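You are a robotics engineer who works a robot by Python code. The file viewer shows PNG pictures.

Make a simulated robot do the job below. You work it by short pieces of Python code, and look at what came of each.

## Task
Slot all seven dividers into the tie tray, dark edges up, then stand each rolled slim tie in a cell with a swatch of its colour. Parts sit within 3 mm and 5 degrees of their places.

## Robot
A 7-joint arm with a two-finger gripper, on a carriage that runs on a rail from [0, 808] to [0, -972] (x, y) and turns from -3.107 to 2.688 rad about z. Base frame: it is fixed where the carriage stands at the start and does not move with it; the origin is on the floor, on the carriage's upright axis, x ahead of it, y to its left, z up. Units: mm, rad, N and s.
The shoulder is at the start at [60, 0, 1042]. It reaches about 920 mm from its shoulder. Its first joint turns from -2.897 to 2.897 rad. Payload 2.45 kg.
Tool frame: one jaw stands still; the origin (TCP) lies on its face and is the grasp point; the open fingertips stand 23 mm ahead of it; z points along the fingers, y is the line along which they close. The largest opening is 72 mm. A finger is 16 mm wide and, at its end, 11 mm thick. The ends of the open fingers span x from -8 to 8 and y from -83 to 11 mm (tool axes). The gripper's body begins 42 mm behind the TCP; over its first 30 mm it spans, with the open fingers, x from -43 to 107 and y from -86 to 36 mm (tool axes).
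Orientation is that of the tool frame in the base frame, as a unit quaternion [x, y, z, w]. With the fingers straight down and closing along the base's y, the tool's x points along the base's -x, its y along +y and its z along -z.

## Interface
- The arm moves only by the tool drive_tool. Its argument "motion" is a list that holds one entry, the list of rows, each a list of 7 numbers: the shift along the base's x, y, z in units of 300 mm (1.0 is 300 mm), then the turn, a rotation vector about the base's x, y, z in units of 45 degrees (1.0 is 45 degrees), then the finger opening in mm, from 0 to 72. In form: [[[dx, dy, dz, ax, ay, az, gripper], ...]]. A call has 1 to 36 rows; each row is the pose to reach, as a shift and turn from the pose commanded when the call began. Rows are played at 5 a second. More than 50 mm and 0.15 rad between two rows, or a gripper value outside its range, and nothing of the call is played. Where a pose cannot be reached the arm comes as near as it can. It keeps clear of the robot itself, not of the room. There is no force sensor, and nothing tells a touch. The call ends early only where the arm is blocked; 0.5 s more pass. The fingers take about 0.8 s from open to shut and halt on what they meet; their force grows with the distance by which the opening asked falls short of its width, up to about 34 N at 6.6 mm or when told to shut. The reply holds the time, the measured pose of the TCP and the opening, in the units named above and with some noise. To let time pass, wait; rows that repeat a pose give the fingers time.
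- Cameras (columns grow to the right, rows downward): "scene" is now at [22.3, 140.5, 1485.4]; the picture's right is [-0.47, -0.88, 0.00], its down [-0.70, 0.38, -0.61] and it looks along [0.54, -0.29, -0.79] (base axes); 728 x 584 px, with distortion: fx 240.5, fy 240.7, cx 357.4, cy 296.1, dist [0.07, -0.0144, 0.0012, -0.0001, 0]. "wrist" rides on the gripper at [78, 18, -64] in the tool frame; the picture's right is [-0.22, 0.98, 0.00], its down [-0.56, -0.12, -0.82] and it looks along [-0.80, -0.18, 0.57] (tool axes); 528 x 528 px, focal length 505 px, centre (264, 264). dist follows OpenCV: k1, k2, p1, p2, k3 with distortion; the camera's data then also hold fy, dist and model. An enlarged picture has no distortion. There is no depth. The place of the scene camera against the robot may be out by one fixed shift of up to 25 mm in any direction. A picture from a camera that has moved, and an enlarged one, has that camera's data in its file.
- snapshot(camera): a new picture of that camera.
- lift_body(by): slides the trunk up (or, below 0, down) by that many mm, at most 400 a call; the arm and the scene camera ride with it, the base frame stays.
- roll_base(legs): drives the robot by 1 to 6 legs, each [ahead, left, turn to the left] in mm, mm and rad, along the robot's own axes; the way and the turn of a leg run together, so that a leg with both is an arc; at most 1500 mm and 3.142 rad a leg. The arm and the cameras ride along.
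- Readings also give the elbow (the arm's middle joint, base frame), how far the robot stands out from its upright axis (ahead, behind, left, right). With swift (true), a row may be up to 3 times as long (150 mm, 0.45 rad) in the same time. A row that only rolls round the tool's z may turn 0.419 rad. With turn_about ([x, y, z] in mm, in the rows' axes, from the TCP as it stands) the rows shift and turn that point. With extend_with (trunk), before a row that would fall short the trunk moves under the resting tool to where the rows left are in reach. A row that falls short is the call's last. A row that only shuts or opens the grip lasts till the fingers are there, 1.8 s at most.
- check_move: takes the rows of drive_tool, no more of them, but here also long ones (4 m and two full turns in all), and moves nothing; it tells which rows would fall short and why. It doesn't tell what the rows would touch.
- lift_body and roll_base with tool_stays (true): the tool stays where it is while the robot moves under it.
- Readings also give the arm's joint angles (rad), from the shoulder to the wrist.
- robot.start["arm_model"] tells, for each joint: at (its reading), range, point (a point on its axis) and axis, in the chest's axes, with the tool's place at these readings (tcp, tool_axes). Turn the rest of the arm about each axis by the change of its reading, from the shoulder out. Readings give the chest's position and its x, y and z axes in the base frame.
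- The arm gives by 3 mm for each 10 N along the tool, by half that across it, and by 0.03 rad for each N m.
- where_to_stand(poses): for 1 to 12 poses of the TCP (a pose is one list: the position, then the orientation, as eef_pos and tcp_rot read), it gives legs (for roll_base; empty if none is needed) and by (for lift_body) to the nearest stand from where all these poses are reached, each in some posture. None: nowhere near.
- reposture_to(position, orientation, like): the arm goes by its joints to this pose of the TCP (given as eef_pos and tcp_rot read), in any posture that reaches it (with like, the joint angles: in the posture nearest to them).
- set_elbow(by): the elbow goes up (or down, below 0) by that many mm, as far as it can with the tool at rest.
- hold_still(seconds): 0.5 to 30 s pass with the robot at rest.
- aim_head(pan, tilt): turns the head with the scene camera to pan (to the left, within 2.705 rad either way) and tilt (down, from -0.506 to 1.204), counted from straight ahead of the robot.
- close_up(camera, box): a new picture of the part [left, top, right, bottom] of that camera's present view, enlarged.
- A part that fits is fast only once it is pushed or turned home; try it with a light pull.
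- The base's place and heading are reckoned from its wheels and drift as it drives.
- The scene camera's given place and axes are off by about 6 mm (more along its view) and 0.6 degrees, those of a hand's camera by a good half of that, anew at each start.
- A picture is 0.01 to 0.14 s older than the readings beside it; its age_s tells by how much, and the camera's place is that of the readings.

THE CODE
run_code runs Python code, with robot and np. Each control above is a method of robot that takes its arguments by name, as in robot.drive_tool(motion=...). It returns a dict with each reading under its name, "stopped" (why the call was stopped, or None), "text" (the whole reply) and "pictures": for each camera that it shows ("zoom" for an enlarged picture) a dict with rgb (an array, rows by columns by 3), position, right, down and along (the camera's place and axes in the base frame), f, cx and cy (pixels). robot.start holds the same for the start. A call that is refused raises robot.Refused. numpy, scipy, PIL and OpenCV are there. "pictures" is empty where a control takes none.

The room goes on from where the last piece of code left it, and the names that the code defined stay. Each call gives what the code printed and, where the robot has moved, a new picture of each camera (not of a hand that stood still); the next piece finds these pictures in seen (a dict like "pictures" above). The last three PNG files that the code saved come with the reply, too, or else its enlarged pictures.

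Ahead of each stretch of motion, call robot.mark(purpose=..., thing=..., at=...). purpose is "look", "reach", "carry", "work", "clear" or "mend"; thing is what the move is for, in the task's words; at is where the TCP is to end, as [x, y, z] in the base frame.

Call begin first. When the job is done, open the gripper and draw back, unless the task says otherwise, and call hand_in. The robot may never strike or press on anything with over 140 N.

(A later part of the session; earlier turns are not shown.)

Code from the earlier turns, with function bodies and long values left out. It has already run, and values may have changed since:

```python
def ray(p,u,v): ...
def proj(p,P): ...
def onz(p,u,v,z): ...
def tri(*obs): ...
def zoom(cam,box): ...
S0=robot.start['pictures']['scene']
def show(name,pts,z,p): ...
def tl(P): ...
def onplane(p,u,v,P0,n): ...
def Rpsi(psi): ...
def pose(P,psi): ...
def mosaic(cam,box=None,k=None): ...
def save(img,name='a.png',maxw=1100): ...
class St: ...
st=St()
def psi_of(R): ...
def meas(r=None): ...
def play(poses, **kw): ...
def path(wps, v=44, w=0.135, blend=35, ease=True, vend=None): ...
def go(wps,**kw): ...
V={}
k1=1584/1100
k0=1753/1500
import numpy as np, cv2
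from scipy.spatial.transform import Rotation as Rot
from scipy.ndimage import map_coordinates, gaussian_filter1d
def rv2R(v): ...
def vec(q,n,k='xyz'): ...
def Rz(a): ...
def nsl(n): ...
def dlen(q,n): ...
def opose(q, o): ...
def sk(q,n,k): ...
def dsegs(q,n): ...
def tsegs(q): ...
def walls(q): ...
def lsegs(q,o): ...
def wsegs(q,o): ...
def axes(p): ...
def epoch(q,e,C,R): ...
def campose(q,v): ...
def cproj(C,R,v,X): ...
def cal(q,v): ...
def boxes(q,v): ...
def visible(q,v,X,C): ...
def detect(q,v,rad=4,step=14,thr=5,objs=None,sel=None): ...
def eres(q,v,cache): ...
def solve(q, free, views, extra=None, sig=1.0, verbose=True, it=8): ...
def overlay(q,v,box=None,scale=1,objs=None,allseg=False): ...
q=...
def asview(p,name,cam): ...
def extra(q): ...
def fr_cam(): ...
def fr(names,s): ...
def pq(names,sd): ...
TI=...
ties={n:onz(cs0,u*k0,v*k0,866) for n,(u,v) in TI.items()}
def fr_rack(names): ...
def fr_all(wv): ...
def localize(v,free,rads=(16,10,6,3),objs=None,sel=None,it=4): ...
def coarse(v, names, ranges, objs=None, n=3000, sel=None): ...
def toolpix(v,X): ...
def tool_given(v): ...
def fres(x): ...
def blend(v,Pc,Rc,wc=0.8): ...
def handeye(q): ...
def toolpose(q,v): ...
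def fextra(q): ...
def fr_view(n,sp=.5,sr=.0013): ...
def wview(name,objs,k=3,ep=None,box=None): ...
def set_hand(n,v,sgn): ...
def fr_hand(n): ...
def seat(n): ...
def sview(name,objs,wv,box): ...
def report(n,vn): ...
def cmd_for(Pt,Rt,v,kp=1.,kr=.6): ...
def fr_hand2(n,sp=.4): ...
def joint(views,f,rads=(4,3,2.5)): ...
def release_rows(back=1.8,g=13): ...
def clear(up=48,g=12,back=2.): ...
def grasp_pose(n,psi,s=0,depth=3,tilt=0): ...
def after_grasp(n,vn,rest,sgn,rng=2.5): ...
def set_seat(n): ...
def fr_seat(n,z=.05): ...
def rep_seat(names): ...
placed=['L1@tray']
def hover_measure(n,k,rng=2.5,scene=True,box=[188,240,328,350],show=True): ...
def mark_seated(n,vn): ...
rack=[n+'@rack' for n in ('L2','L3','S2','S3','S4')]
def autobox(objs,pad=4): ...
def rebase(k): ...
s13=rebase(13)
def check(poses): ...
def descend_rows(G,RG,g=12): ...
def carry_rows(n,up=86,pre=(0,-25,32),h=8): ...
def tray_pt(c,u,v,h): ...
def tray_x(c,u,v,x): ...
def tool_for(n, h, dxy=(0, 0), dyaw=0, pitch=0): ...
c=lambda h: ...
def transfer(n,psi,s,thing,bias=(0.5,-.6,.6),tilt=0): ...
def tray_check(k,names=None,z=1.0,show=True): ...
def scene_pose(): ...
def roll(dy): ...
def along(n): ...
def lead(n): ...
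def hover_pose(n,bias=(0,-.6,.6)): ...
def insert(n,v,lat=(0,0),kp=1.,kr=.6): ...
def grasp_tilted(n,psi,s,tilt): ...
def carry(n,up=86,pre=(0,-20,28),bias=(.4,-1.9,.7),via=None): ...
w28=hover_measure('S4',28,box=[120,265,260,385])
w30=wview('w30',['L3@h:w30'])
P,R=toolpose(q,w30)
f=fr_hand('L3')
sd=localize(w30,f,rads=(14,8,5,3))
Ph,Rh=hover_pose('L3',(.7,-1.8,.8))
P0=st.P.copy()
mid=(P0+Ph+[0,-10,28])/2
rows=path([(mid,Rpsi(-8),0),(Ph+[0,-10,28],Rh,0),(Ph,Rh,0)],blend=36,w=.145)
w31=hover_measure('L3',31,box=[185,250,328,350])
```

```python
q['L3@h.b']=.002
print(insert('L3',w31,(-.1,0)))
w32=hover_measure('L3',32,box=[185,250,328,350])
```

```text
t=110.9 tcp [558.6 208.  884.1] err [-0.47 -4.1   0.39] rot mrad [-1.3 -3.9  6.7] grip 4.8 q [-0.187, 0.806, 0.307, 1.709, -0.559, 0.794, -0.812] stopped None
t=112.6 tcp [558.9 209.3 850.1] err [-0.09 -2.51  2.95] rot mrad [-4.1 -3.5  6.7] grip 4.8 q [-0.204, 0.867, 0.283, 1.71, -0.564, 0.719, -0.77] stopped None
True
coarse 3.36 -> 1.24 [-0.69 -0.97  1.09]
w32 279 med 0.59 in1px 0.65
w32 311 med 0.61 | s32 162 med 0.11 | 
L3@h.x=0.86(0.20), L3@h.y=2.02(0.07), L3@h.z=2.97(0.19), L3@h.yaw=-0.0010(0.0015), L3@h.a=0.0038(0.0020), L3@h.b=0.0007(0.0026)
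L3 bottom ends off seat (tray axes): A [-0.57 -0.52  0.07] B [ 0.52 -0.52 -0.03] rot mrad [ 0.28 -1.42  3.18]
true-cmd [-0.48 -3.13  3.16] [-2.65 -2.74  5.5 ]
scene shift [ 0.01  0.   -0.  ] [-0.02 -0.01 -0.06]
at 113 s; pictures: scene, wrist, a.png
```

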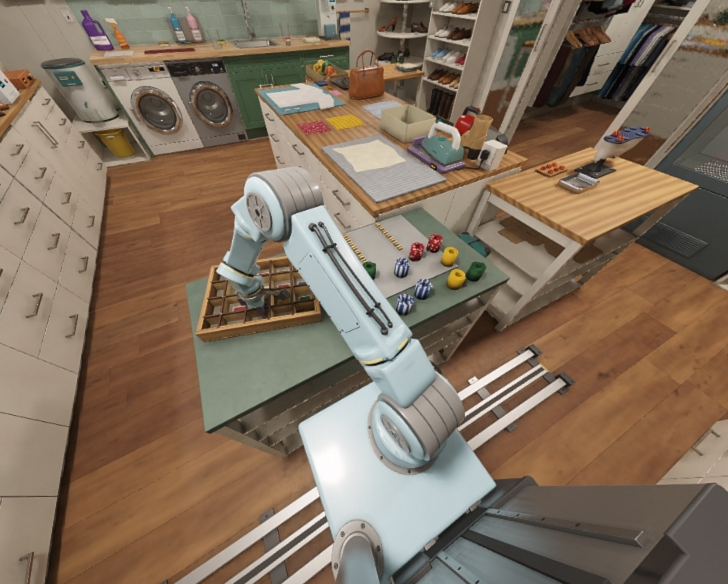

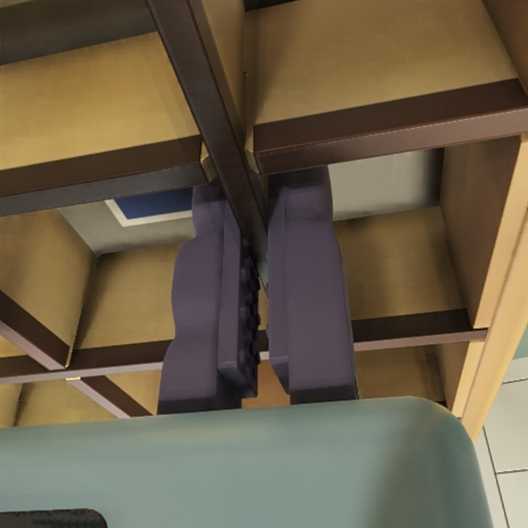

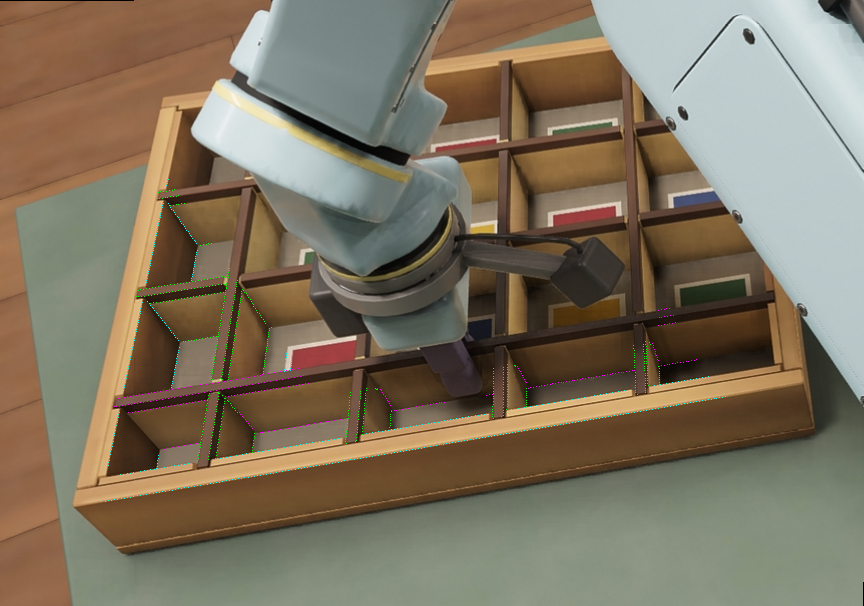

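```python
s33=sview('s33',[],None,[340,215,495,325])
cams={n:cal(q,V[n]) for n in ('s0','s13','s33','w0','w1','w2','s30')}
def rect(c,P,z,half=32,ppm=5):
    g=np.arange(-half,half+1e-6,1/ppm);X,Y=np.meshgrid(g,g);W=np.stack([P[0]-Y,P[1]-X,np.full_like(X,z)],-1)  # up = +x, left = +y
    u=proj(c,W.reshape(-1,3)).reshape(*X.shape,2).astype(np.float32)
    return cv2.remap(c['rgb'],u[...,0],u[...,1],cv2.INTER_LINEAR)
print('y1',tri((cams['s0'],924*k0,497*k0),(cams['w1'],975*k1,311*k1)),'b1',tri((cams['s0'],1121*k0,322*k0),(cams['w1'],402*k1,56*k1)))
for n,(u,v) in TI.items(): ties[n]=onz(cams['s0'],u*k0,v*k0,861)
ties['g3']=onz(cams['w0'],141*3,123*3,861)
def cross(im):
    im=im.copy();h=im.shape[0]//2;cv2.drawMarker(im,(h,h),(255,255,255),0,10);cv2.circle(im,(h,h),23*5,(255,0,255),1);return im
ims=[[cross(rect(cams[c],ties[n],861)) for c in cs] for n,cs in [('y1',['s0','w1','s13']),('b1',['s0','w0','w1']),('g2',['s0','w2','w0'])]]
save(np.vstack([np.hstack(r) for r in ims]),'a.png')
```

```text
y1 (array([ 434.46, -105.75,  868.15]), [0.76, 0.76]) b1 (array([ 504.53, -304.25,  868.46]), [1.52, 1.52])
at 113 s; pictures: a.png
```

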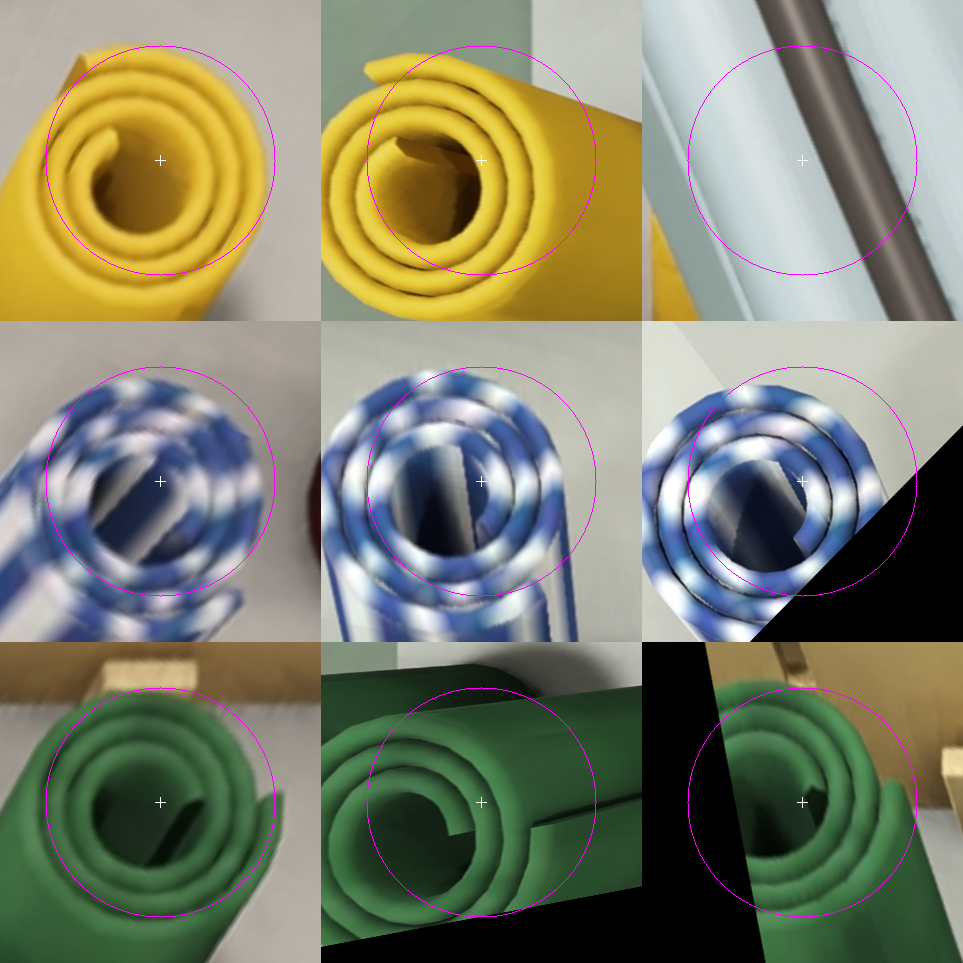

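```python
from scipy.optimize import minimize, differential_evolution
from scipy.ndimage import gaussian_filter
def lum(c):
    if '_L' not in c: c['_L']=np.log(c['rgb'].astype(np.float32).max(2)+12)
    return c['_L']
def sample(c,X):
    u=proj(c,X.reshape(-1,3));L=lum(c)
    ok=(u[:,0]>1)&(u[:,1]>1)&(u[:,0]<L.shape[1]-2)&(u[:,1]<L.shape[0]-2)
    return map_coordinates(L,[u[:,1],u[:,0]],order=1,mode='nearest').reshape(X.shape[:-1]),ok.reshape(X.shape[:-1])
th=np.linspace(0,2*np.pi*1.9,170)
def spiral_score(cs,x,y,z,ph,r0,k,dz=0):
    # dark seam between layers; ph = direction of the outer end, the seam winds inward anticlockwise/clockwise by HAND
    a=ph+HAND*th;r=r0-k*th/(2*np.pi);s=0
    X=np.stack([np.stack([x+(r+d)*np.cos(a),y+(r+d)*np.sin(a),np.full_like(a,z)],-1) for d in (-1.3,0,1.3)])
    for c in cs:
        v,ok=sample(c,X);s+=np.mean(np.clip(np.minimum(v[0],v[2])-v[1],-.1,.35)*ok.all(0))
    return s/len(cs)
HAND=-1
for n,cs,P in [('y1',['s0','w1'],[434.5,-105.7]),('g2',['s0','w2','s33'],onz(cams['s0'],947*k0,340*k0,867)[:2]),('b1',['s0','w0','w1'],[504.5,-304])]:
    cc=[cams[c] for c in cs]
    res=differential_evolution(lambda p:-spiral_score(cc,*p),[(P[0]-4,P[0]+4),(P[1]-4,P[1]+4),(862,871),(-np.pi,np.pi),(19,24),(3.8,5.6)],popsize=25,maxiter=80,seed=1,tol=1e-4)
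    print(n,res.x,res.fun)
    if n=='y1': py=res.x
def draw(c,p,half=32):
    im=rect(c,p[:2],p[2]);a=p[3]+HAND*th;r=p[4]-p[5]*th/(2*np.pi)
    for x,y in zip(r*np.cos(a),r*np.sin(a)): cv2.circle(im,(int(round((half-y)*5)),int(round((half-x)*5))),1,(255,0,255),-1)
    cv2.drawMarker(im,(160,160),(255,255,255),0,10);cv2.circle(im,(160,160),125,(0,255,255),1);return im
save(np.hstack([draw(cams['s0'],py),draw(cams['w1'],py),draw(cams['w1'],res.x)]),'a.png')
```

```text
y1 [ 433.93 -102.59  865.86    0.14   22.76    5.14] -0.23011714220046997
g2 [ 550.15 -185.52  865.93   -1.56   22.88    5.16] -0.23658653
b1 [ 505.89 -304.49  866.14   -2.99   22.41    5.16] -0.2023898810148239
at 113 s; pictures: a.png
```

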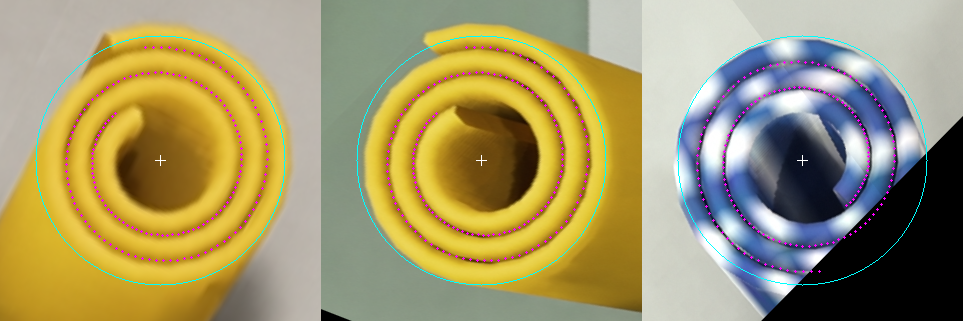

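```python
for n,(u,v) in TI.items(): ties[n]=onz(cams['s0'],u*k0,v*k0,866)
ties['g3']=onz(cams['w0'],141*3,123*3,866)
use=dict(r1=['s0'],g1=['s0'],g2=['s0','w2','s33'],y1=['s0','w1'],b1=['s0','w0','w1'],b2=['s0','s33'],b3=['s0','w0'],r2=['s0','s33'],r3=['s0','w0'],y2=['s0','w0'],y3=['s33','w0'],g3=['s33','w0'])
TF={};ims=[]
for n,cs in use.items():
    P=ties[n];cc=[cams[c] for c in cs];zb=(862,871) if any(c[0]=='w' for c in cs) else (865.95,866.05)
    res=differential_evolution(lambda p:-spiral_score(cc,*p,22.7,5.16),[(P[0]-6,P[0]+6),(P[1]-6,P[1]+6),zb,(-np.pi,np.pi)],popsize=25,maxiter=80,seed=1,tol=1e-4)
    TF[n]=np.r_[res.x,22.7,5.16];print(n,res.x,round(res.fun,3),'flap deg',round(np.degrees(res.x[3])))
    ims.append(cv2.resize(draw(cc[0],TF[n]),(260,260),interpolation=cv2.INTER_AREA))
save(np.vstack([np.hstack(ims[i:i+4]) for i in (0,4,8)]),'a.png')
```

```text
r1 [779.09 -93.37 865.95  -2.07] -0.096 flap deg -119
g1 [551.24 -90.86 866.05  -1.27] -0.1 flap deg -73
g2 [ 550.15 -185.52  865.93   -1.77] -0.235 flap deg -102
y1 [ 433.91 -102.57  865.87    0.06] -0.23 flap deg 4
b1 [ 505.88 -304.49  866.17   -2.64] -0.198 flap deg -151
b2 [ 359.65 -213.24  865.95   -1.56] -0.166 flap deg -90
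b3 [ 382.78 -316.32  864.71   -2.22] -0.142 flap deg -127
r2 [ 550.22 -407.6   865.95    1.96] -0.116 flap deg 112
r3 [ 555.02 -501.37  866.15    1.16] -0.133 flap deg 66
y2 [ 467.55 -499.09  865.89   -0.32] -0.058 flap deg -19
y3 [ 365.22 -441.74  865.21   -2.82] -0.081 flap deg -162
g3 [ 359.63 -534.97  866.67   -1.18] -0.149 flap deg -68
at 113 s; pictures: a.png
```

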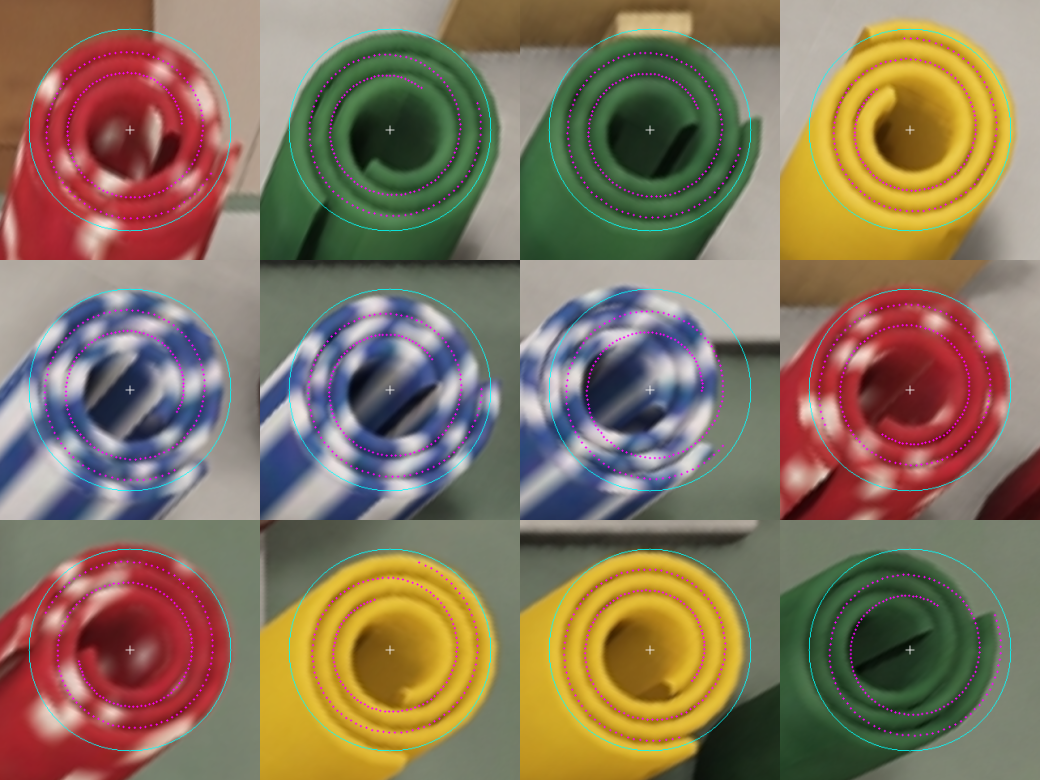

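```python
tip=dict(r1=-99,g1=139,g2=-85,y1=23,b1=-135,b2=-86,b3=-126,r2=137,r3=89,y2=-172,y3=-154,g3=-69)
def samp3(c,X):
    u=proj(c,X.reshape(-1,3)).astype(np.float32);return cv2.remap(c['rgb'],u[:,:1],u[:,1:],cv2.INTER_LINEAR).reshape(*X.shape[:-1],3).astype(float)
t1=np.linspace(0,2*np.pi*.95,80)
def rim_score(cs,x,y,z,ph):
    a=ph+HAND*t1;r=27.4-5.16*t1/(2*np.pi);s=0
    X=np.stack([np.stack([x+(r+d)*np.cos(a),y+(r+d)*np.sin(a),np.full_like(a,z-.3)],-1) for d in (-.7,.7)])
    for c in cs:
        d=np.array([x,y])-c['position'][:2];d/=np.linalg.norm(d);m=(np.cos(a)*d[0]+np.sin(a)*d[1])>.15
        v=samp3(c,X);v=v/(v.sum(-1,keepdims=True)+30);s+=np.mean(np.minimum(np.abs(v[0]-v[1]).sum(-1),.3)[m])
    return s/len(cs)
use['b3']=['s0','w0','s33'];ims=[]
for n,cs in use.items():
    P=ties[n];cc=[cams[c] for c in cs];ph=np.radians(tip[n]-13)
    res=differential_evolution(lambda p:-spiral_score(cc,p[0],p[1],866,p[2],22.7,5.16)-.5*rim_score(cc,p[0],p[1],866,p[2]),[(P[0]-4,P[0]+4),(P[1]-4,P[1]+4),(ph-.2,ph+.2)],popsize=25,maxiter=60,seed=1,tol=1e-4)
    TF[n]=np.r_[res.x[:2],866,res.x[2],22.7,5.16];print(n,res.x[:2],res.x[:2]-P[:2],round(res.fun,3),'ph',round(np.degrees(res.x[2])))
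    ims.append(cv2.resize(draw(cc[0],TF[n]),(230,230),interpolation=cv2.INTER_AREA))
save(np.vstack([np.hstack(ims[i:i+4]) for i in (0,4,8)]),'a.png')
```

```text
r1 [778.96 -93.3 ] [-0.93  3.12] -0.163 ph -117
g1 [553.04 -98.12] [-3.99 -1.88] -0.011 ph 127
g2 [ 550.06 -185.52] [-0.95  3.06] -0.288 ph -100
y1 [ 439.37 -103.63] [1.18 3.71] -0.029 ph -1
b1 [ 506.  -304.5] [-4.    2.86] -0.263 ph -152
b2 [ 359.58 -213.21] [-3.74  3.69] -0.222 ph -88
b3 [ 383.66 -309.29] [-3.81  2.62] -0.121 ph -133
r2 [ 550.06 -407.45] [-2.45  1.7 ] -0.215 ph 116
r3 [ 555.09 -501.44] [-2.39  2.26] -0.255 ph 70
y2 [ 466.2  -501.57] [-1.87  1.73] -0.272 ph -196
y3 [ 365.75 -441.81] [-4.    2.23] -0.042 ph -157
g3 [ 359.87 -535.32] [ 2.11 -0.62] -0.175 ph -71
at 113 s; pictures: a.png
```

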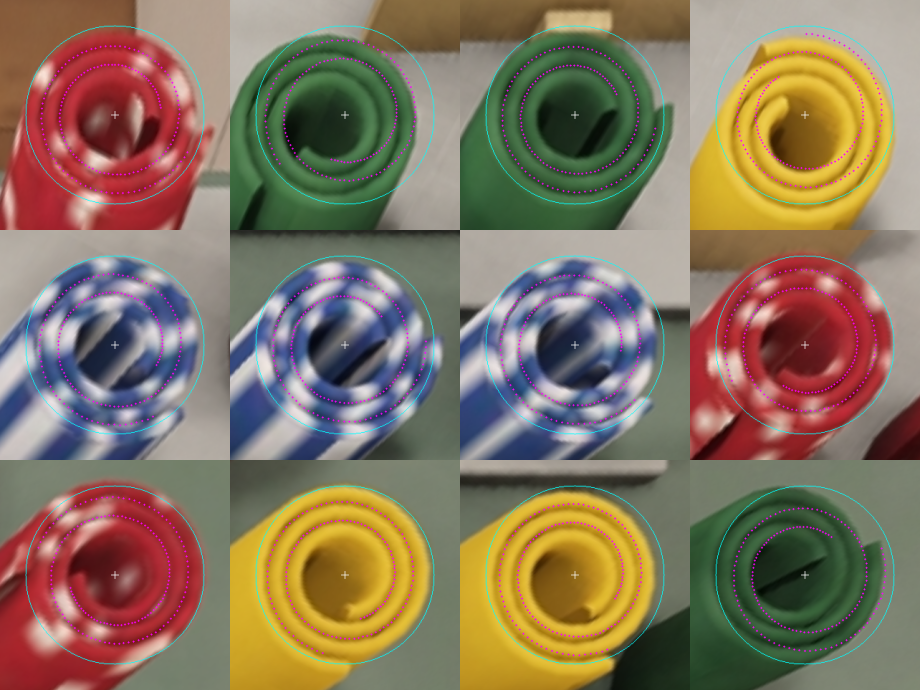

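```python
def fit_tie(cc,P,ph,z=866,rng=7,freez=False):
    f=lambda p:-spiral_score(cc,p[0],p[1],p[3] if freez else z,p[2],22.7,5.16)-.5*rim_score(cc,p[0],p[1],p[3] if freez else z,p[2])
    g=np.arange(-rng,rng+.01,.7);best=min(((f([P[0]+a,P[1]+b,ph,z]),a,b) for a in g for b in g))
    x0=np.array([P[0]+best[1],P[1]+best[2],ph]+([z] if freez else []))
    res=minimize(f,x0,method='Nelder-Mead',options=dict(initial_simplex=np.vstack([x0,x0+np.diag([.5,.5,.1,.6][:len(x0)])]),xatol=.01,fatol=1e-5))
    return np.r_[res.x[:2],res.x[3] if freez else z,res.x[2],22.7,5.16],res.fun
ims=[]
for n,cs in use.items():
    cc=[cams[c] for c in cs];TF[n],sc=fit_tie(cc,ties[n]+[-2,2,0],np.radians(tip[n]-13))
    print(n,TF[n][:2],round(sc,3),'ph',round(np.degrees(TF[n][3])))
    ims.append(cv2.resize(draw(cc[0],TF[n]),(200,200),interpolation=cv2.INTER_AREA))
save(np.vstack([np.hstack(ims[i:i+4]) for i in (0,4,8)]),'a.png')
```

```text
r1 [778.95 -93.29] -0.162 ph -117
g1 [549.96 -93.48] -0.326 ph 116
g2 [ 550.06 -185.49] -0.288 ph -100
y1 [ 433.89 -102.58] -0.345 ph 7
b1 [ 505.95 -304.51] -0.263 ph -152
b2 [ 359.61 -213.2 ] -0.221 ph -91
b3 [ 383.67 -309.3 ] -0.12 ph -134
r2 [ 550.04 -407.45] -0.215 ph 116
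r3 [ 555.11 -501.42] -0.255 ph 70
y2 [ 466.2  -501.59] -0.275 ph -200
y3 [ 362.96 -446.75] -0.198 ph -150
g3 [ 359.94 -535.35] -0.177 ph -65
at 113 s; pictures: a.png
```

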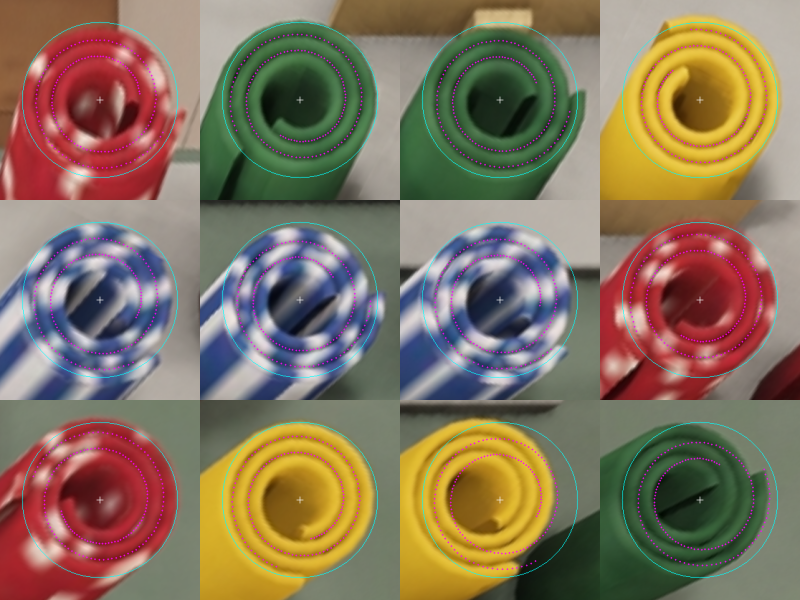

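```python
ims=[]
for n in ('y3','b3','g3'):
    for c in ('s33','w0'):
        p,sc=fit_tie([cams[c]],ties[n]+[-2,2,0],np.radians(tip[n]-13));print(n,c,p[:2],round(sc,3),round(np.degrees(p[3])))
        ims.append(cv2.resize(draw(cams[c],p),(200,200),interpolation=cv2.INTER_AREA))
        if c=='s33': TF[n+'s']=p
save(np.hstack(ims),'a.png',1200)
```

```text
y3 s33 [ 364.76 -441.02] -0.232 -165
y3 w0 [ 362.93 -446.83] -0.412 -150
b3 s33 [ 383.64 -309.22] -0.191 -133
b3 w0 [ 381.67 -316.62] -0.356 -124
g3 s33 [ 361.58 -530.51] -0.263 -77
g3 w0 [ 360.   -535.26] -0.372 -67
at 113 s; pictures: a.png
```

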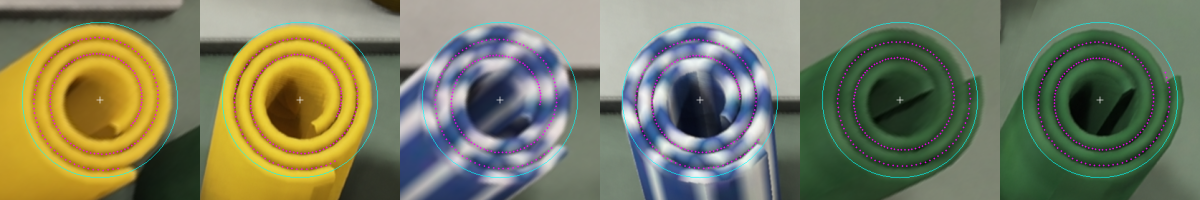

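```python
for n in ('y3s','b3s','g3s'): pass
for n in ('y3','b3','g3'):
    p=TF.pop(n+'s');c=cams['s33'];u=proj(c,p[:3])[0];P=onz(c,*u,858)
    TF[n],sc=fit_tie([cams['s33'],cams['w0']],P,np.radians(tip[n]-13),z=858,rng=3,freez=True);print(n,TF[n][:3],round(sc,3),round(np.degrees(TF[n][3])))
c=cams['s0'];P=onz(c,*proj(c,TF['b2'][:3])[0],858)
for cs in (['s0','s33'],['s0','s33','s13']):
    p,sc=fit_tie([cams[k] for k in cs],P,np.radians(tip['b2']-13),z=858,rng=3,freez=len(cs)>2);print('b2',cs,p[:3],round(sc,3),round(np.degrees(p[3])))
    if len(cs)==2: TF['b2']=p
for n,cs in (('r1',['s0','w1']),('g1',['s0','w2']),('r2',['s0','s13']),('y2',['s0','w0']),('r3',['s0','w0'])):
    p,sc=fit_tie([cams[k] for k in cs],TF[n],TF[n][3],rng=1,freez=True);print(n,p[:3],round(sc,3))
```

```text
y3 [ 369.19 -448.65  857.84] -0.318 -178
b3 [ 388.51 -315.3   857.61] -0.276 -146
g3 [ 365.86 -539.    858.16] -0.321 -89
b2 ['s0', 's33'] [ 363.97 -217.8   858.  ] -0.224 -105
b2 ['s0', 's33', 's13'] [ 363.89 -217.77  858.09] -0.146 -101
r1 [778.76 -93.3  866.17] -0.194
g1 [549.88 -93.47 866.1 ] -0.278
r2 [ 549.79 -407.16  866.33] -0.231
y2 [ 466.03 -501.46  866.23] -0.274
r3 [ 555.13 -501.42  865.99] -0.254
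at 113 s; pictures: none, as the robot has not moved
```

```python
mark_seated('L3','w32')
for n in TF: ties[n]=np.r_[TF[n][:2],TF[n][2]+1]
bias=np.array([-.2,-2.6,.8]);RB=Rz(-.003)
RT_=25.5
def tie_grasp(n,psi):
    R=Rpsi(psi);return np.r_[TF[n][:2],TF[n][2]+9.8]+R[:,1]*(RT_-.6),R
def reach_rows(n,psi,Pb,Rb,g0,OPEN=64,ztr=918):
    G,R=tie_grasp(n,psi);G=G-bias;R=RB@R;a=R[:,1]
    A=np.r_[Pb[:2],ztr];B=np.r_[(G+a*6)[:2],ztr]
    rows=path([(Pb+[0,0,3],Rb,g0),(A,Rb,g0),((A+B)/2,Rot.from_matrix([Rb,R]).mean().as_matrix(),OPEN),(B,R,OPEN),(G+a*5.5+[0,0,18],R,OPEN)],blend=22,w=.145)
    return rows+[(G+a*4+[0,0,7],R,OPEN),(G+a*1.2+[0,0,1],R,OPEN),(G,R,OPEN)],G,R
Pb,Rb=clear()
rows,G,RG=reach_rows('b1',73.4,Pb,Rb,12,OPEN=66,ztr=922)
print([(np.round(x[0],0).tolist(),round(x[2])) for x in rows])
st.thing='blue rolled tie';robot.mark(purpose='reach',thing=st.thing,at=G.tolist())
assert check(rows)
r=play(rows+[(G,RG,45)])
w34=wview('w34',[])
c=cal(q,w34);p,sc=fit_tie([c],TF['b1'],TF['b1'][3],z=866,rng=4);P,R=toolpose(q,w34)
print(p,sc,TF['b1'],'in hand',R.T@(p[:3]-P),'true-cmd',P-st.P)
save(draw(c,p),'a.png')
```

```text
t=113.2 tcp [560.1 209.2 847.8] err [ 1.11 -2.61  0.65] rot mrad [-4.1 -3.5  6.7] grip 12.0 q [-0.204, 0.871, 0.281, 1.712, -0.564, 0.714, -0.766] stopped None
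[([557.0, 212.0, 864.0], 12), ([557.0, 212.0, 899.0], 12), ([554.0, 193.0, 922.0], 16), ([547.0, 150.0, 922.0], 25), ([540.0, 107.0, 922.0], 35), ([533.0, 64.0, 922.0], 44), ([527.0, 21.0, 922.0], 53), ([520.0, -22.0, 922.0], 62), ([513.0, -65.0, 922.0], 66), ([506.0, -107.0, 922.0], 66), ([499.0, -150.0, 922.0], 66), ([492.0, -193.0, 922.0], 66), ([486.0, -236.0, 922.0], 66), ([479.0, -279.0, 922.0], 66), ([477.0, -293.0, 907.0], 66), ([477.0, -293.0, 893.0], 66), ([478.0, -294.0, 882.0], 66), ([481.0, -294.0, 876.0], 66), ([482.0, -295.0, 875.0], 66)]
t=118.2 tcp [ 481.8 -297.5  876.4] err [-0.49 -2.7   1.4 ] rot mrad [-4.4 -0.8  6.1] grip 52.9 q [0.838, 0.787, 0.318, 1.799, -0.583, 0.714, -1.749] stopped None
[ 507.55 -304.24  866.     -2.77   22.7     5.16] -0.380315320808078 [ 505.95 -304.51  866.     -2.66   22.7     5.16] in hand [ -0.41 -26.48   9.87] true-cmd [-0.26 -2.28  0.82]
at 118 s; pictures: scene, wrist, a.png
```

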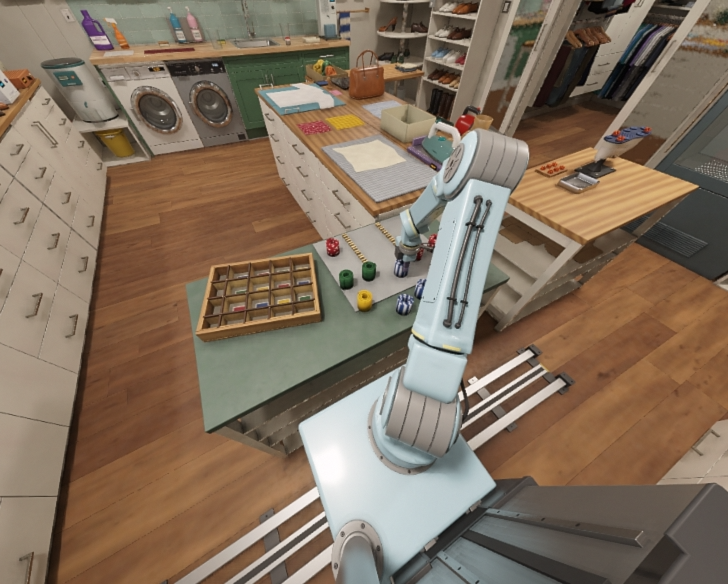

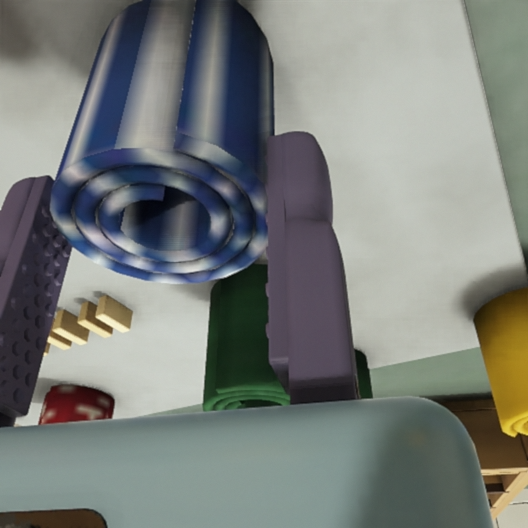

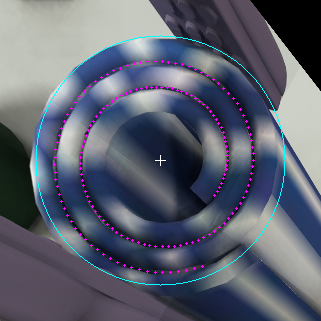

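```python
s34=sview('s34',[],None,[300,215,420,311]);cs=cal(q,s34)
a=cs['rgb'].copy()
for n in ('r1','g1','g2','y1'):
    u=proj(cs,TF[n][:3])[0];cv2.drawMarker(a,(int(u[0]),int(u[1])),(255,255,255),0,14,2)
save(a,'a.png')
s35=tray_check(35,z=.6)
```

```text
s35 755 med 0.08 | 
L1 off [-0.09 -0.02 -0.15] yaw/roll/pitch mrad [ 0.7  1.6 -0.6]
S1 off [0.09 0.05 0.05] yaw/roll/pitch mrad [ 1.5 -2.9 -1.2]
S3 off [-0.05  0.15  0.12] yaw/roll/pitch mrad [ 0.6 -1.  -0.1]
L2 off [-0.06 -0.07 -0.15] yaw/roll/pitch mrad [ 0.4  1.3 -0.3]
S2 off [0.01 0.17 0.24] yaw/roll/pitch mrad [ 1.2  2.7 -1. ]
S4 off [ 0.19 -0.19 -0.09] yaw/roll/pitch mrad [-0.3 -5.   0.6]
L3 off [ 0.12 -0.43  0.29] yaw/roll/pitch mrad [-0.3  2.7  0.2]
tray moved [-0.01  0.02  0.    0.32]
at 118 s; pictures: a.png, b.png
```

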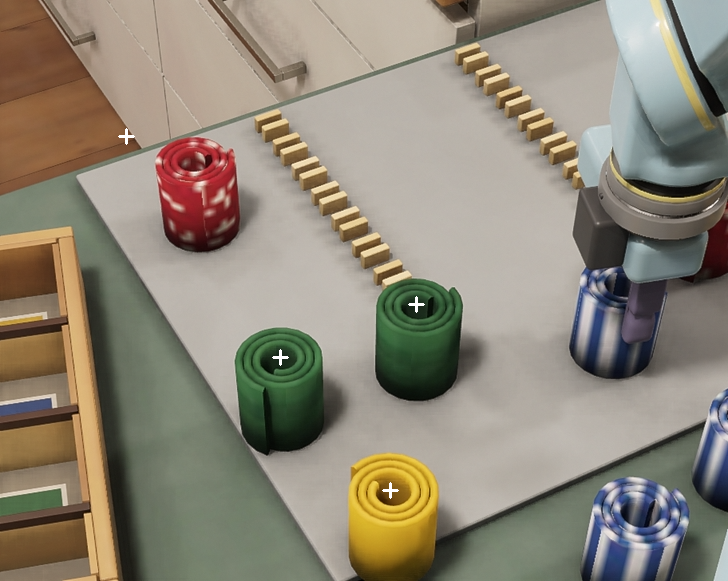

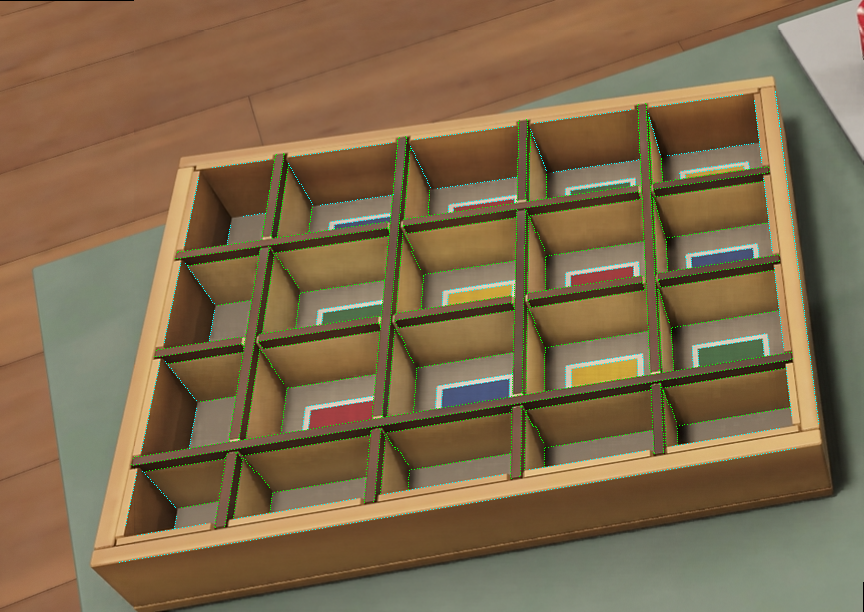

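```python
P=onz(cs,193,160,866);old=TF['r1'].copy()
TF['r1'],sc=fit_tie([cs],P,old[3],rng=5);ties['r1']=np.r_[TF['r1'][:2],867];print(old,TF['r1'],sc)
ims=[]
for n in ('w10','w13','w16','w23','w26','w28'):
    c=cal(q,V[n]);a=c['rgb'].copy()
    for PP,col in ((old,(255,255,0)),(TF['r1'],(0,255,255))):
        for z in (807,866):
            t=np.linspace(0,6.28,60);u=proj(c,np.c_[PP[0]+26*np.cos(t),PP[1]+26*np.sin(t),np.full(60,z)]);cv2.polylines(a,[u.astype(np.int32)],True,col,5)
    cv2.putText(a,n,(600,1500),0,5,(255,255,255),8);ims.append(cv2.resize(a,(380,380),interpolation=cv2.INTER_AREA))
save(np.vstack([np.hstack(ims[:3]),np.hstack(ims[3:])]),'a.png',1200)
```

```text
[778.95 -93.29 866.    -2.05  22.7    5.16] [ 736.56 -122.11  866.     -1.95   22.7     5.16] -0.2080578602292923
at 118 s; pictures: a.png
```

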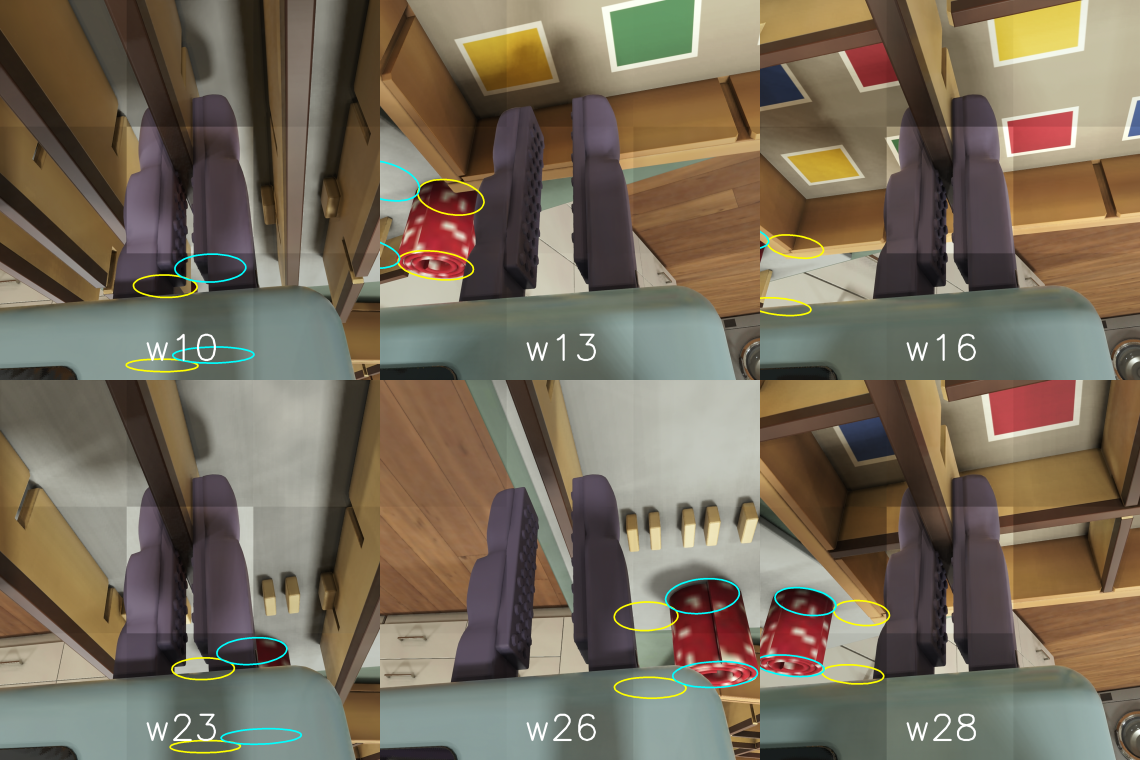

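```python
import os,glob
for by in (0,-228.5,-97.5):
    p=dict(S0);p['position']=np.array(S0['position'])+[0,by,-13.5]
    print(by,proj(p,[[779,-93.3,840],[736.6,-122.1,840],[550,-93.5,840]]).round(1).tolist())
fs=sorted(f for f in glob.glob('*.png')+glob.glob('*/*.png') if 'scene' in f);print(len(fs),fs[:30])
c=cal(q,s13);a=c['rgb'].copy()
for PP,col in ((old,(255,255,0)),(TF['r1'],(0,255,255))):
    for z in (807,866):
        t=np.linspace(0,6.28,60);u=proj(c,np.c_[PP[0]+26*np.cos(t),PP[1]+26*np.sin(t),np.full(60,z)]);cv2.polylines(a,[u.astype(np.int32)],True,col,1)
save(a[150:500,950:1400],'a.png')
```

```text
0 [[319.8, 238.3], [330.7, 242.3], [345.2, 275.5]]
-228.5 [[262.9, 256.7], [273.9, 261.3], [282.1, 300.1]]
-97.5 [[296.6, 245.9], [307.6, 250.1], [319.6, 285.5]]
48 ['pics/000_scene.png', 'pics/001_scene.png', 'pics/021_scene.png', 'pics/042_scene.png', 'pics/068_scene.png', 'pics/082_scene.png', 'pics/093_scene.png', 'pics/104_scene.png', 'pics/120_scene.png', 'pics/139_scene.png', 'pics/150_scene.png', 'pics/171_scene.png', 'pics/184_scene.png', 'pics/201_scene.png', 'pics/213_scene.png', 'pics/217_scene.png', 'pics/218_scene.png', 'pics/245_scene.png', 'pics/257_scene.png', 'pics/268_scene.png', 'pics/279_scene.png', 'pics/282_scene.png', 'pics/296_scene.png', 'pics/308_scene.png', 'pics/321_scene.png', 'pics/326_scene.png', 'pics/328_scene.png', 'pics/330_scene.png', 'pics/346_scene.png', 'pics/362_scene.png']
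at 118 s; pictures: a.png
```

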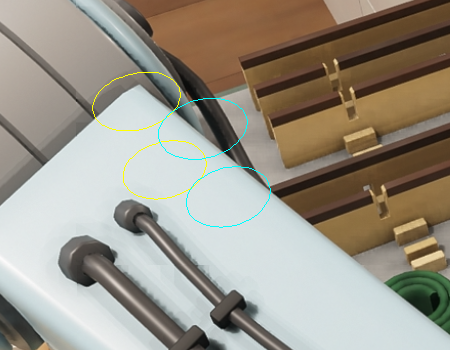

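```python
RT_=27.1
CELL={'b':[(3,2),(0,1),(2,0)],'r':[(2,2),(1,1),(3,0)],'g':[(1,2),(3,1),(0,0)],'y':[(0,2),(2,1),(1,0)]}
ZS=q['T.z']+58.95
def cell(i,j): PT,RT=opose(q,'T');return (PT+RT@[(j-.5)*q['p'],(i-2)*q['p'],0])[:2]
def tie_carry(n,ij,psi,inh,h=6,ztr=955):
    R=Rpsi(psi);D=np.r_[cell(*ij),ZS]-R@inh;Dc=D-bias;Rc=RB@R;P0=st.P.copy()
    robot.mark(purpose='carry',thing=st.thing,at=D.tolist())
    rows=path([(np.r_[P0[:2],ztr],st.R,st.g),(np.r_[Dc[:2],ztr],Rc,st.g),(Dc+[0,0,h],Rc,st.g)],blend=24,w=.145)
    assert check(rows)
    r=play(rows);ties.pop(n,None);return r
def tie_hover(n,ij,k,inh,ph):
    wn='w%d'%k;v=wview(wn,['T']+placed);P,R=toolpose(q,v);v['ties']=v['ties']+[P+R@inh+[0,0,1]]
    coarse(v,[wn+'.x',wn+'.y',wn+'.z'],[2.5]*3)
    localize(v,fr_view(wn,1.,.002),rads=(8,5,3));P,R=toolpose(q,v);X=P+R@inh;c=cal(q,v)
    p,sc=fit_tie([c],X,ph,z=X[2],rng=3);print('tie off cell',p[:2]-cell(*ij),'h',round(X[2]-ZS,2),'score',round(sc,2),'in hand',R.T@(p[:3]-P),'true-cmd',P-st.P,Rot.from_matrix(R@st.R.T).as_rotvec()*1e3,'corr',vec(q,wn))
    return v,p,sc
inh=np.array([-.41,-26.48,9.87]);ph=p_ph=-2.77
r=tie_carry('b1',(3,2),73.4,inh)
w36,p,sc=tie_hover('b1',(3,2),36,inh,ph)
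save(overlay(q,w36,scale=.5),'a.png')
```

```text
t=122.5 tcp [734.2 245.  883.2] err [ 0.03 -1.93 -0.26] rot mrad [-4.4 -0.8  6.1] grip 52.9 q [-0.267, 1.257, 0.278, 0.651, -0.714, 1.494, -1.276] stopped None
coarse 4.58 -> 1.02 [ 0.07 -1.45 -0.38]
w36 188 med 0.29 in1px 0.73
tie off cell [ 0.29 -0.83] h 5.6 score -0.46 in hand [ -0.46 -26.56   9.87] true-cmd [-0.01 -3.47  0.38] [-5.73  0.82  5.62] corr [ 0.21 -1.31  0.27]
at 122 s; pictures: scene, wrist, a.png
```

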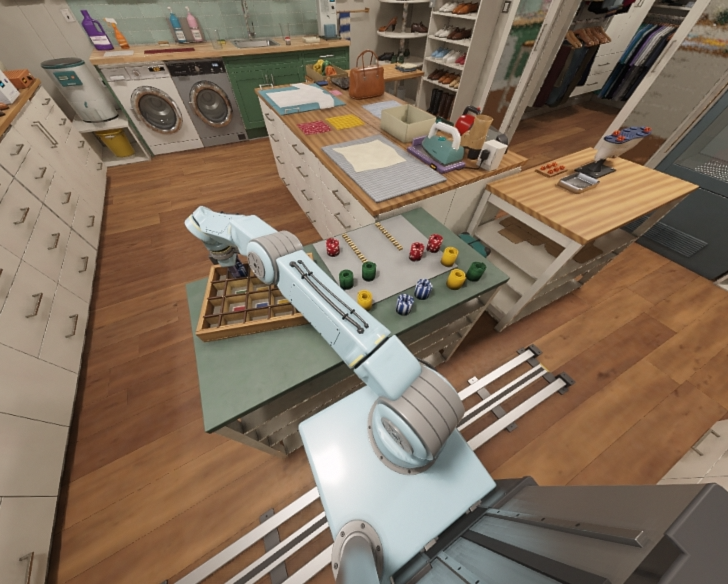

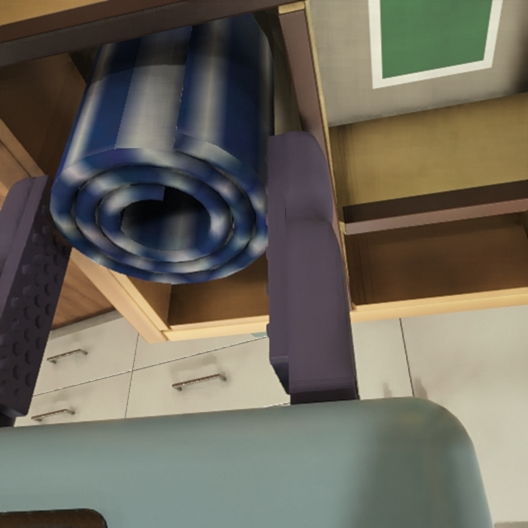

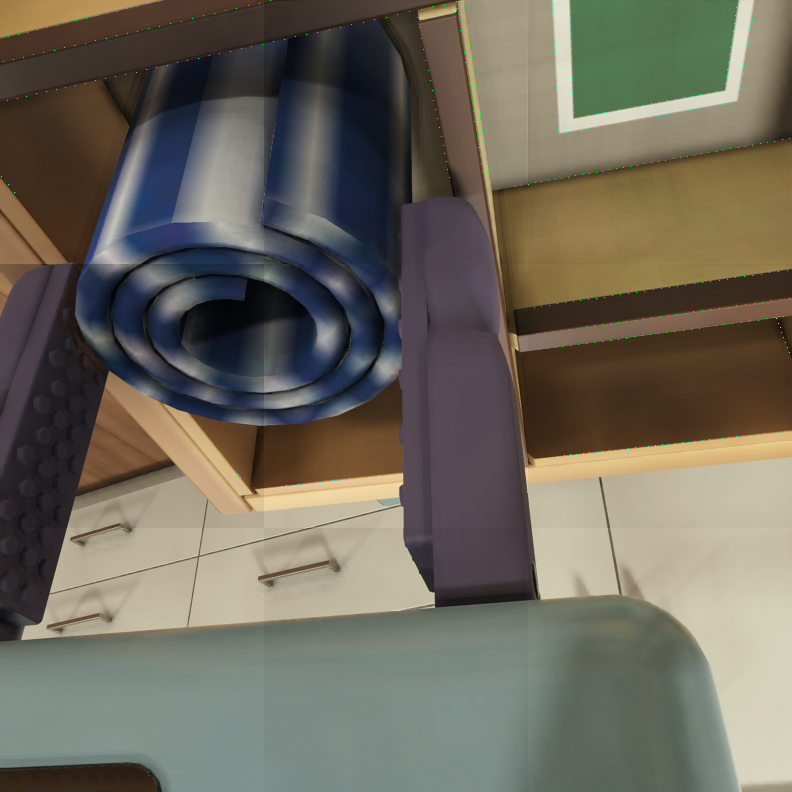

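```python
intray={}
def tie_set(n,ij,p,gopen=62):
    d=np.r_[cell(*ij)-p[:2],ZS-p[2]-.6];P1=st.P+d
    play([(st.P+d*[1,1,.6],st.R,st.g),(P1,st.R,st.g)])
    robot.mark(purpose='clear',thing=st.thing,at=(P1+[0,0,40]).tolist())
    play([(P1,st.R,gopen)])
    ties[n]=np.r_[cell(*ij),ZS+1];intray[n]=(ij,p[3])
    return P1+st.R[:,1]*3,st.R.copy()
NAME=dict(b='blue',r='red',g='green',y='yellow')
def tie_reach(n,psi,Pb,Rb,k,OPEN=66,ztr=916):
    G,R=tie_grasp(n,psi);st.thing=NAME[n[0]]+' rolled tie';robot.mark(purpose='reach',thing=st.thing,at=G.tolist())
    G=G-bias;R=RB@R;a=R[:,1];g0=st.g
    A=np.r_[Pb[:2],ztr];B=np.r_[(G+a*5.5)[:2],ztr];H=G+a*5.5+[0,0,24]
    rows=[(Pb+[0,0,4],Rb,g0)];P_,R_=st.P,st.R;st.P=Pb+[0,0,4]
    rows+=path([(A,Rb,g0),(B,R,OPEN),(H,R,OPEN)],blend=18,w=.145);st.P=P_
    assert check(rows)
    r=play(rows)
    v=wview('w%d'%k,[]);c=cal(q,v);P,R=toolpose(q,v)
    p,sc=fit_tie([c],TF[n],TF[n][3],z=TF[n][2],rng=4)
    print(n,'seen minus expected',p[:2]-TF[n][:2],'score',round(sc,2),'true-cmd',P-st.P)
    return v,p,sc
Pb,Rb=tie_set('b1',(3,2),p)
bias=np.array([0,-2.8,.7])
v,p,sc=tie_reach('r1',28.4,Pb,Rb,37)
def tray_ties(k,names):
    s=sview('s%d'%k,['T']+placed,None,autobox(['T']));c=cal(q,s);ims=[]
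    for n in names:
        ij,ph=intray[n];pp,sc=fit_tie([c],cell(*ij),ph,z=ZS,rng=3.5);print(n,ij,'off centre',pp[:2]-cell(*ij),'score',round(sc,2));ims.append(cv2.resize(draw(c,pp),(160,160),interpolation=cv2.INTER_AREA))
    return s,ims
s37,ims=tray_ties(37,['b1']);save(np.hstack(ims+[cv2.resize(draw(cal(q,v),p),(160,160),interpolation=cv2.INTER_AREA)]),'a.png')
```

```text
t=123.2 tcp [733.6 245.2 879.1] err [-0.28 -2.57  1.84] rot mrad [-4.4 -0.8  6.1] grip 52.9 q [-0.267, 1.262, 0.278, 0.66, -0.71, 1.477, -1.265] stopped None
t=123.8 tcp [733.5 245.2 879.2] err [-0.38 -2.57  1.94] rot mrad [-3.2 -2.4  6.1] grip 61.5 q [-0.267, 1.262, 0.279, 0.66, -0.71, 1.477, -1.265] stopped None
t=126.8 tcp [721.2 -93.5 898.6] err [-0.15 -2.34 -0.5 ] rot mrad [-2.9  3.4  0.2] grip 65.6 q [0.225, 1.049, 0.18, 1.061, -0.524, 1.23, -0.874] stopped None
r1 seen minus expected [-0.48  0.49] score -0.48 true-cmd [-0.08 -2.19 -0.16]
b1 (3, 2) off centre [ 0.35 -0.17] score -0.2
at 127 s; pictures: scene, wrist, a.png
```

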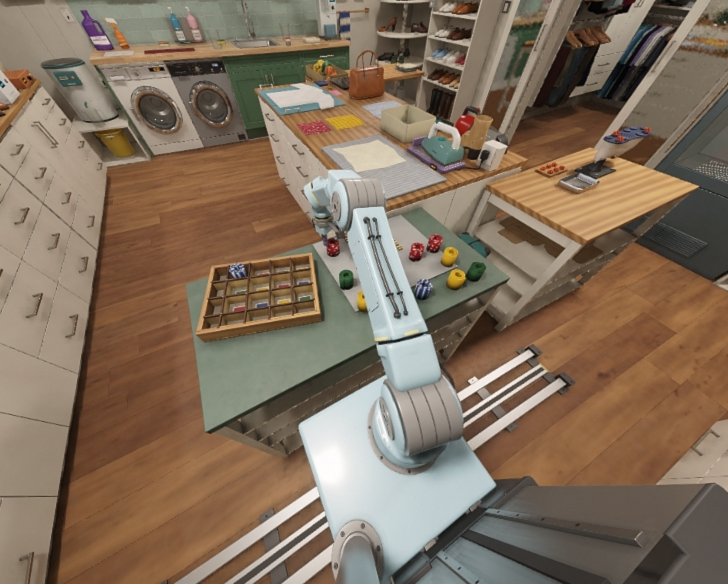

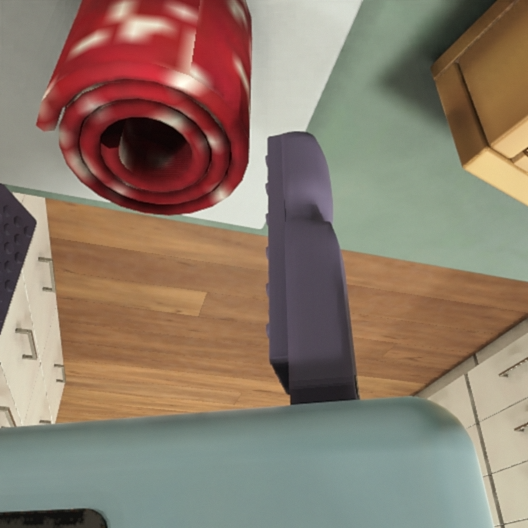

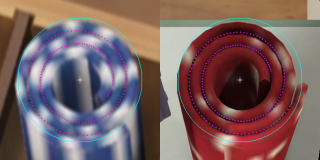

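```python
def tie_grip(n,v,p,k):
    P,R=toolpose(q,v);Rn=st.R;a=R[:,1]
    Gt=np.r_[p[:2],p[2]+9.8]+a*(RT_-.5);G=Gt-(P-st.P)-[0,0,.3];g=st.g
    r=play([(G+a*4.5+[0,0,14],Rn,g),(G+a*2.5+[0,0,4],Rn,g),(G,Rn,g),(G,Rn,49)])
    assert 51<r['gripper_width']<55.5 and not r['stopped']
    w=wview('w%d'%k,[],box=[0,0,352,352]);c=cal(q,w);P,R=toolpose(q,w)
    pp,sc=fit_tie([c],p,p[3],z=p[2],rng=2.5);inh=R.T@(pp[:3]-P);print('in hand',inh,'score',round(sc,2));assert sc<-.15
    return inh,pp[3]
def tie_set(n,ij,p,gopen=62):
    d=np.r_[cell(*ij)-p[:2],ZS-p[2]-.2];P1=st.P+d
    play([(st.P+d*[1,1,.6],st.R,st.g),(P1,st.R,st.g)])
    robot.mark(purpose='clear',thing=st.thing,at=(P1+[0,0,40]).tolist())
    play([(P1,st.R,gopen)])
    ties[n]=np.r_[cell(*ij),ZS+1];intray[n]=(ij,p[3])
    return P1+st.R[:,1]*3,st.R.copy()
def tie_to_cell(n,ij,v,p,k,psi=28.4):
    inh,ph=tie_grip(n,v,p,k);ph+=np.radians(psi-psi_of(st.R))
    tie_carry(n,ij,psi,inh)
    w,pp,sc=tie_hover(n,ij,k+1,inh,ph)
    assert np.linalg.norm(pp[:2]-cell(*ij))<3.5 and sc<-.15 and 3.5<pp[2]-ZS<8.5
    return w,pp
w,pp=tie_to_cell('r1',(2,2),v,p,38)
save(overlay(q,w,scale=.4),'a.png')
```

```text
t=128.7 tcp [723.5 -99.6 875.1] err [-0.07 -3.59 -0.53] rot mrad [-2.9  3.4  0.2] grip 52.8 q [0.23, 1.089, 0.178, 1.052, -0.517, 1.192, -0.867] stopped None
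in hand [ -0.85 -26.59   8.98] score -0.46
t=131.6 tcp [724.6 190.1 883. ] err [-0.66 -2.93  0.33] rot mrad [-2.4  1.5  0.2] grip 52.8 q [-0.209, 1.14, 0.171, 0.902, -0.545, 1.311, -0.497] stopped None
coarse 1.42 -> 0.73 [-0.53 -0.51  0.67]
w39 166 med 0.43 in1px 0.78
tie off cell [-1.28  0.15] h 5.52 score -0.47 in hand [ -0.87 -26.47   8.98] true-cmd [-1.13 -2.7   0.19] [-2.41  1.89 -0.88] corr [-0.43 -0.39  0.7 ]
at 132 s; pictures: scene, wrist, a.png
```

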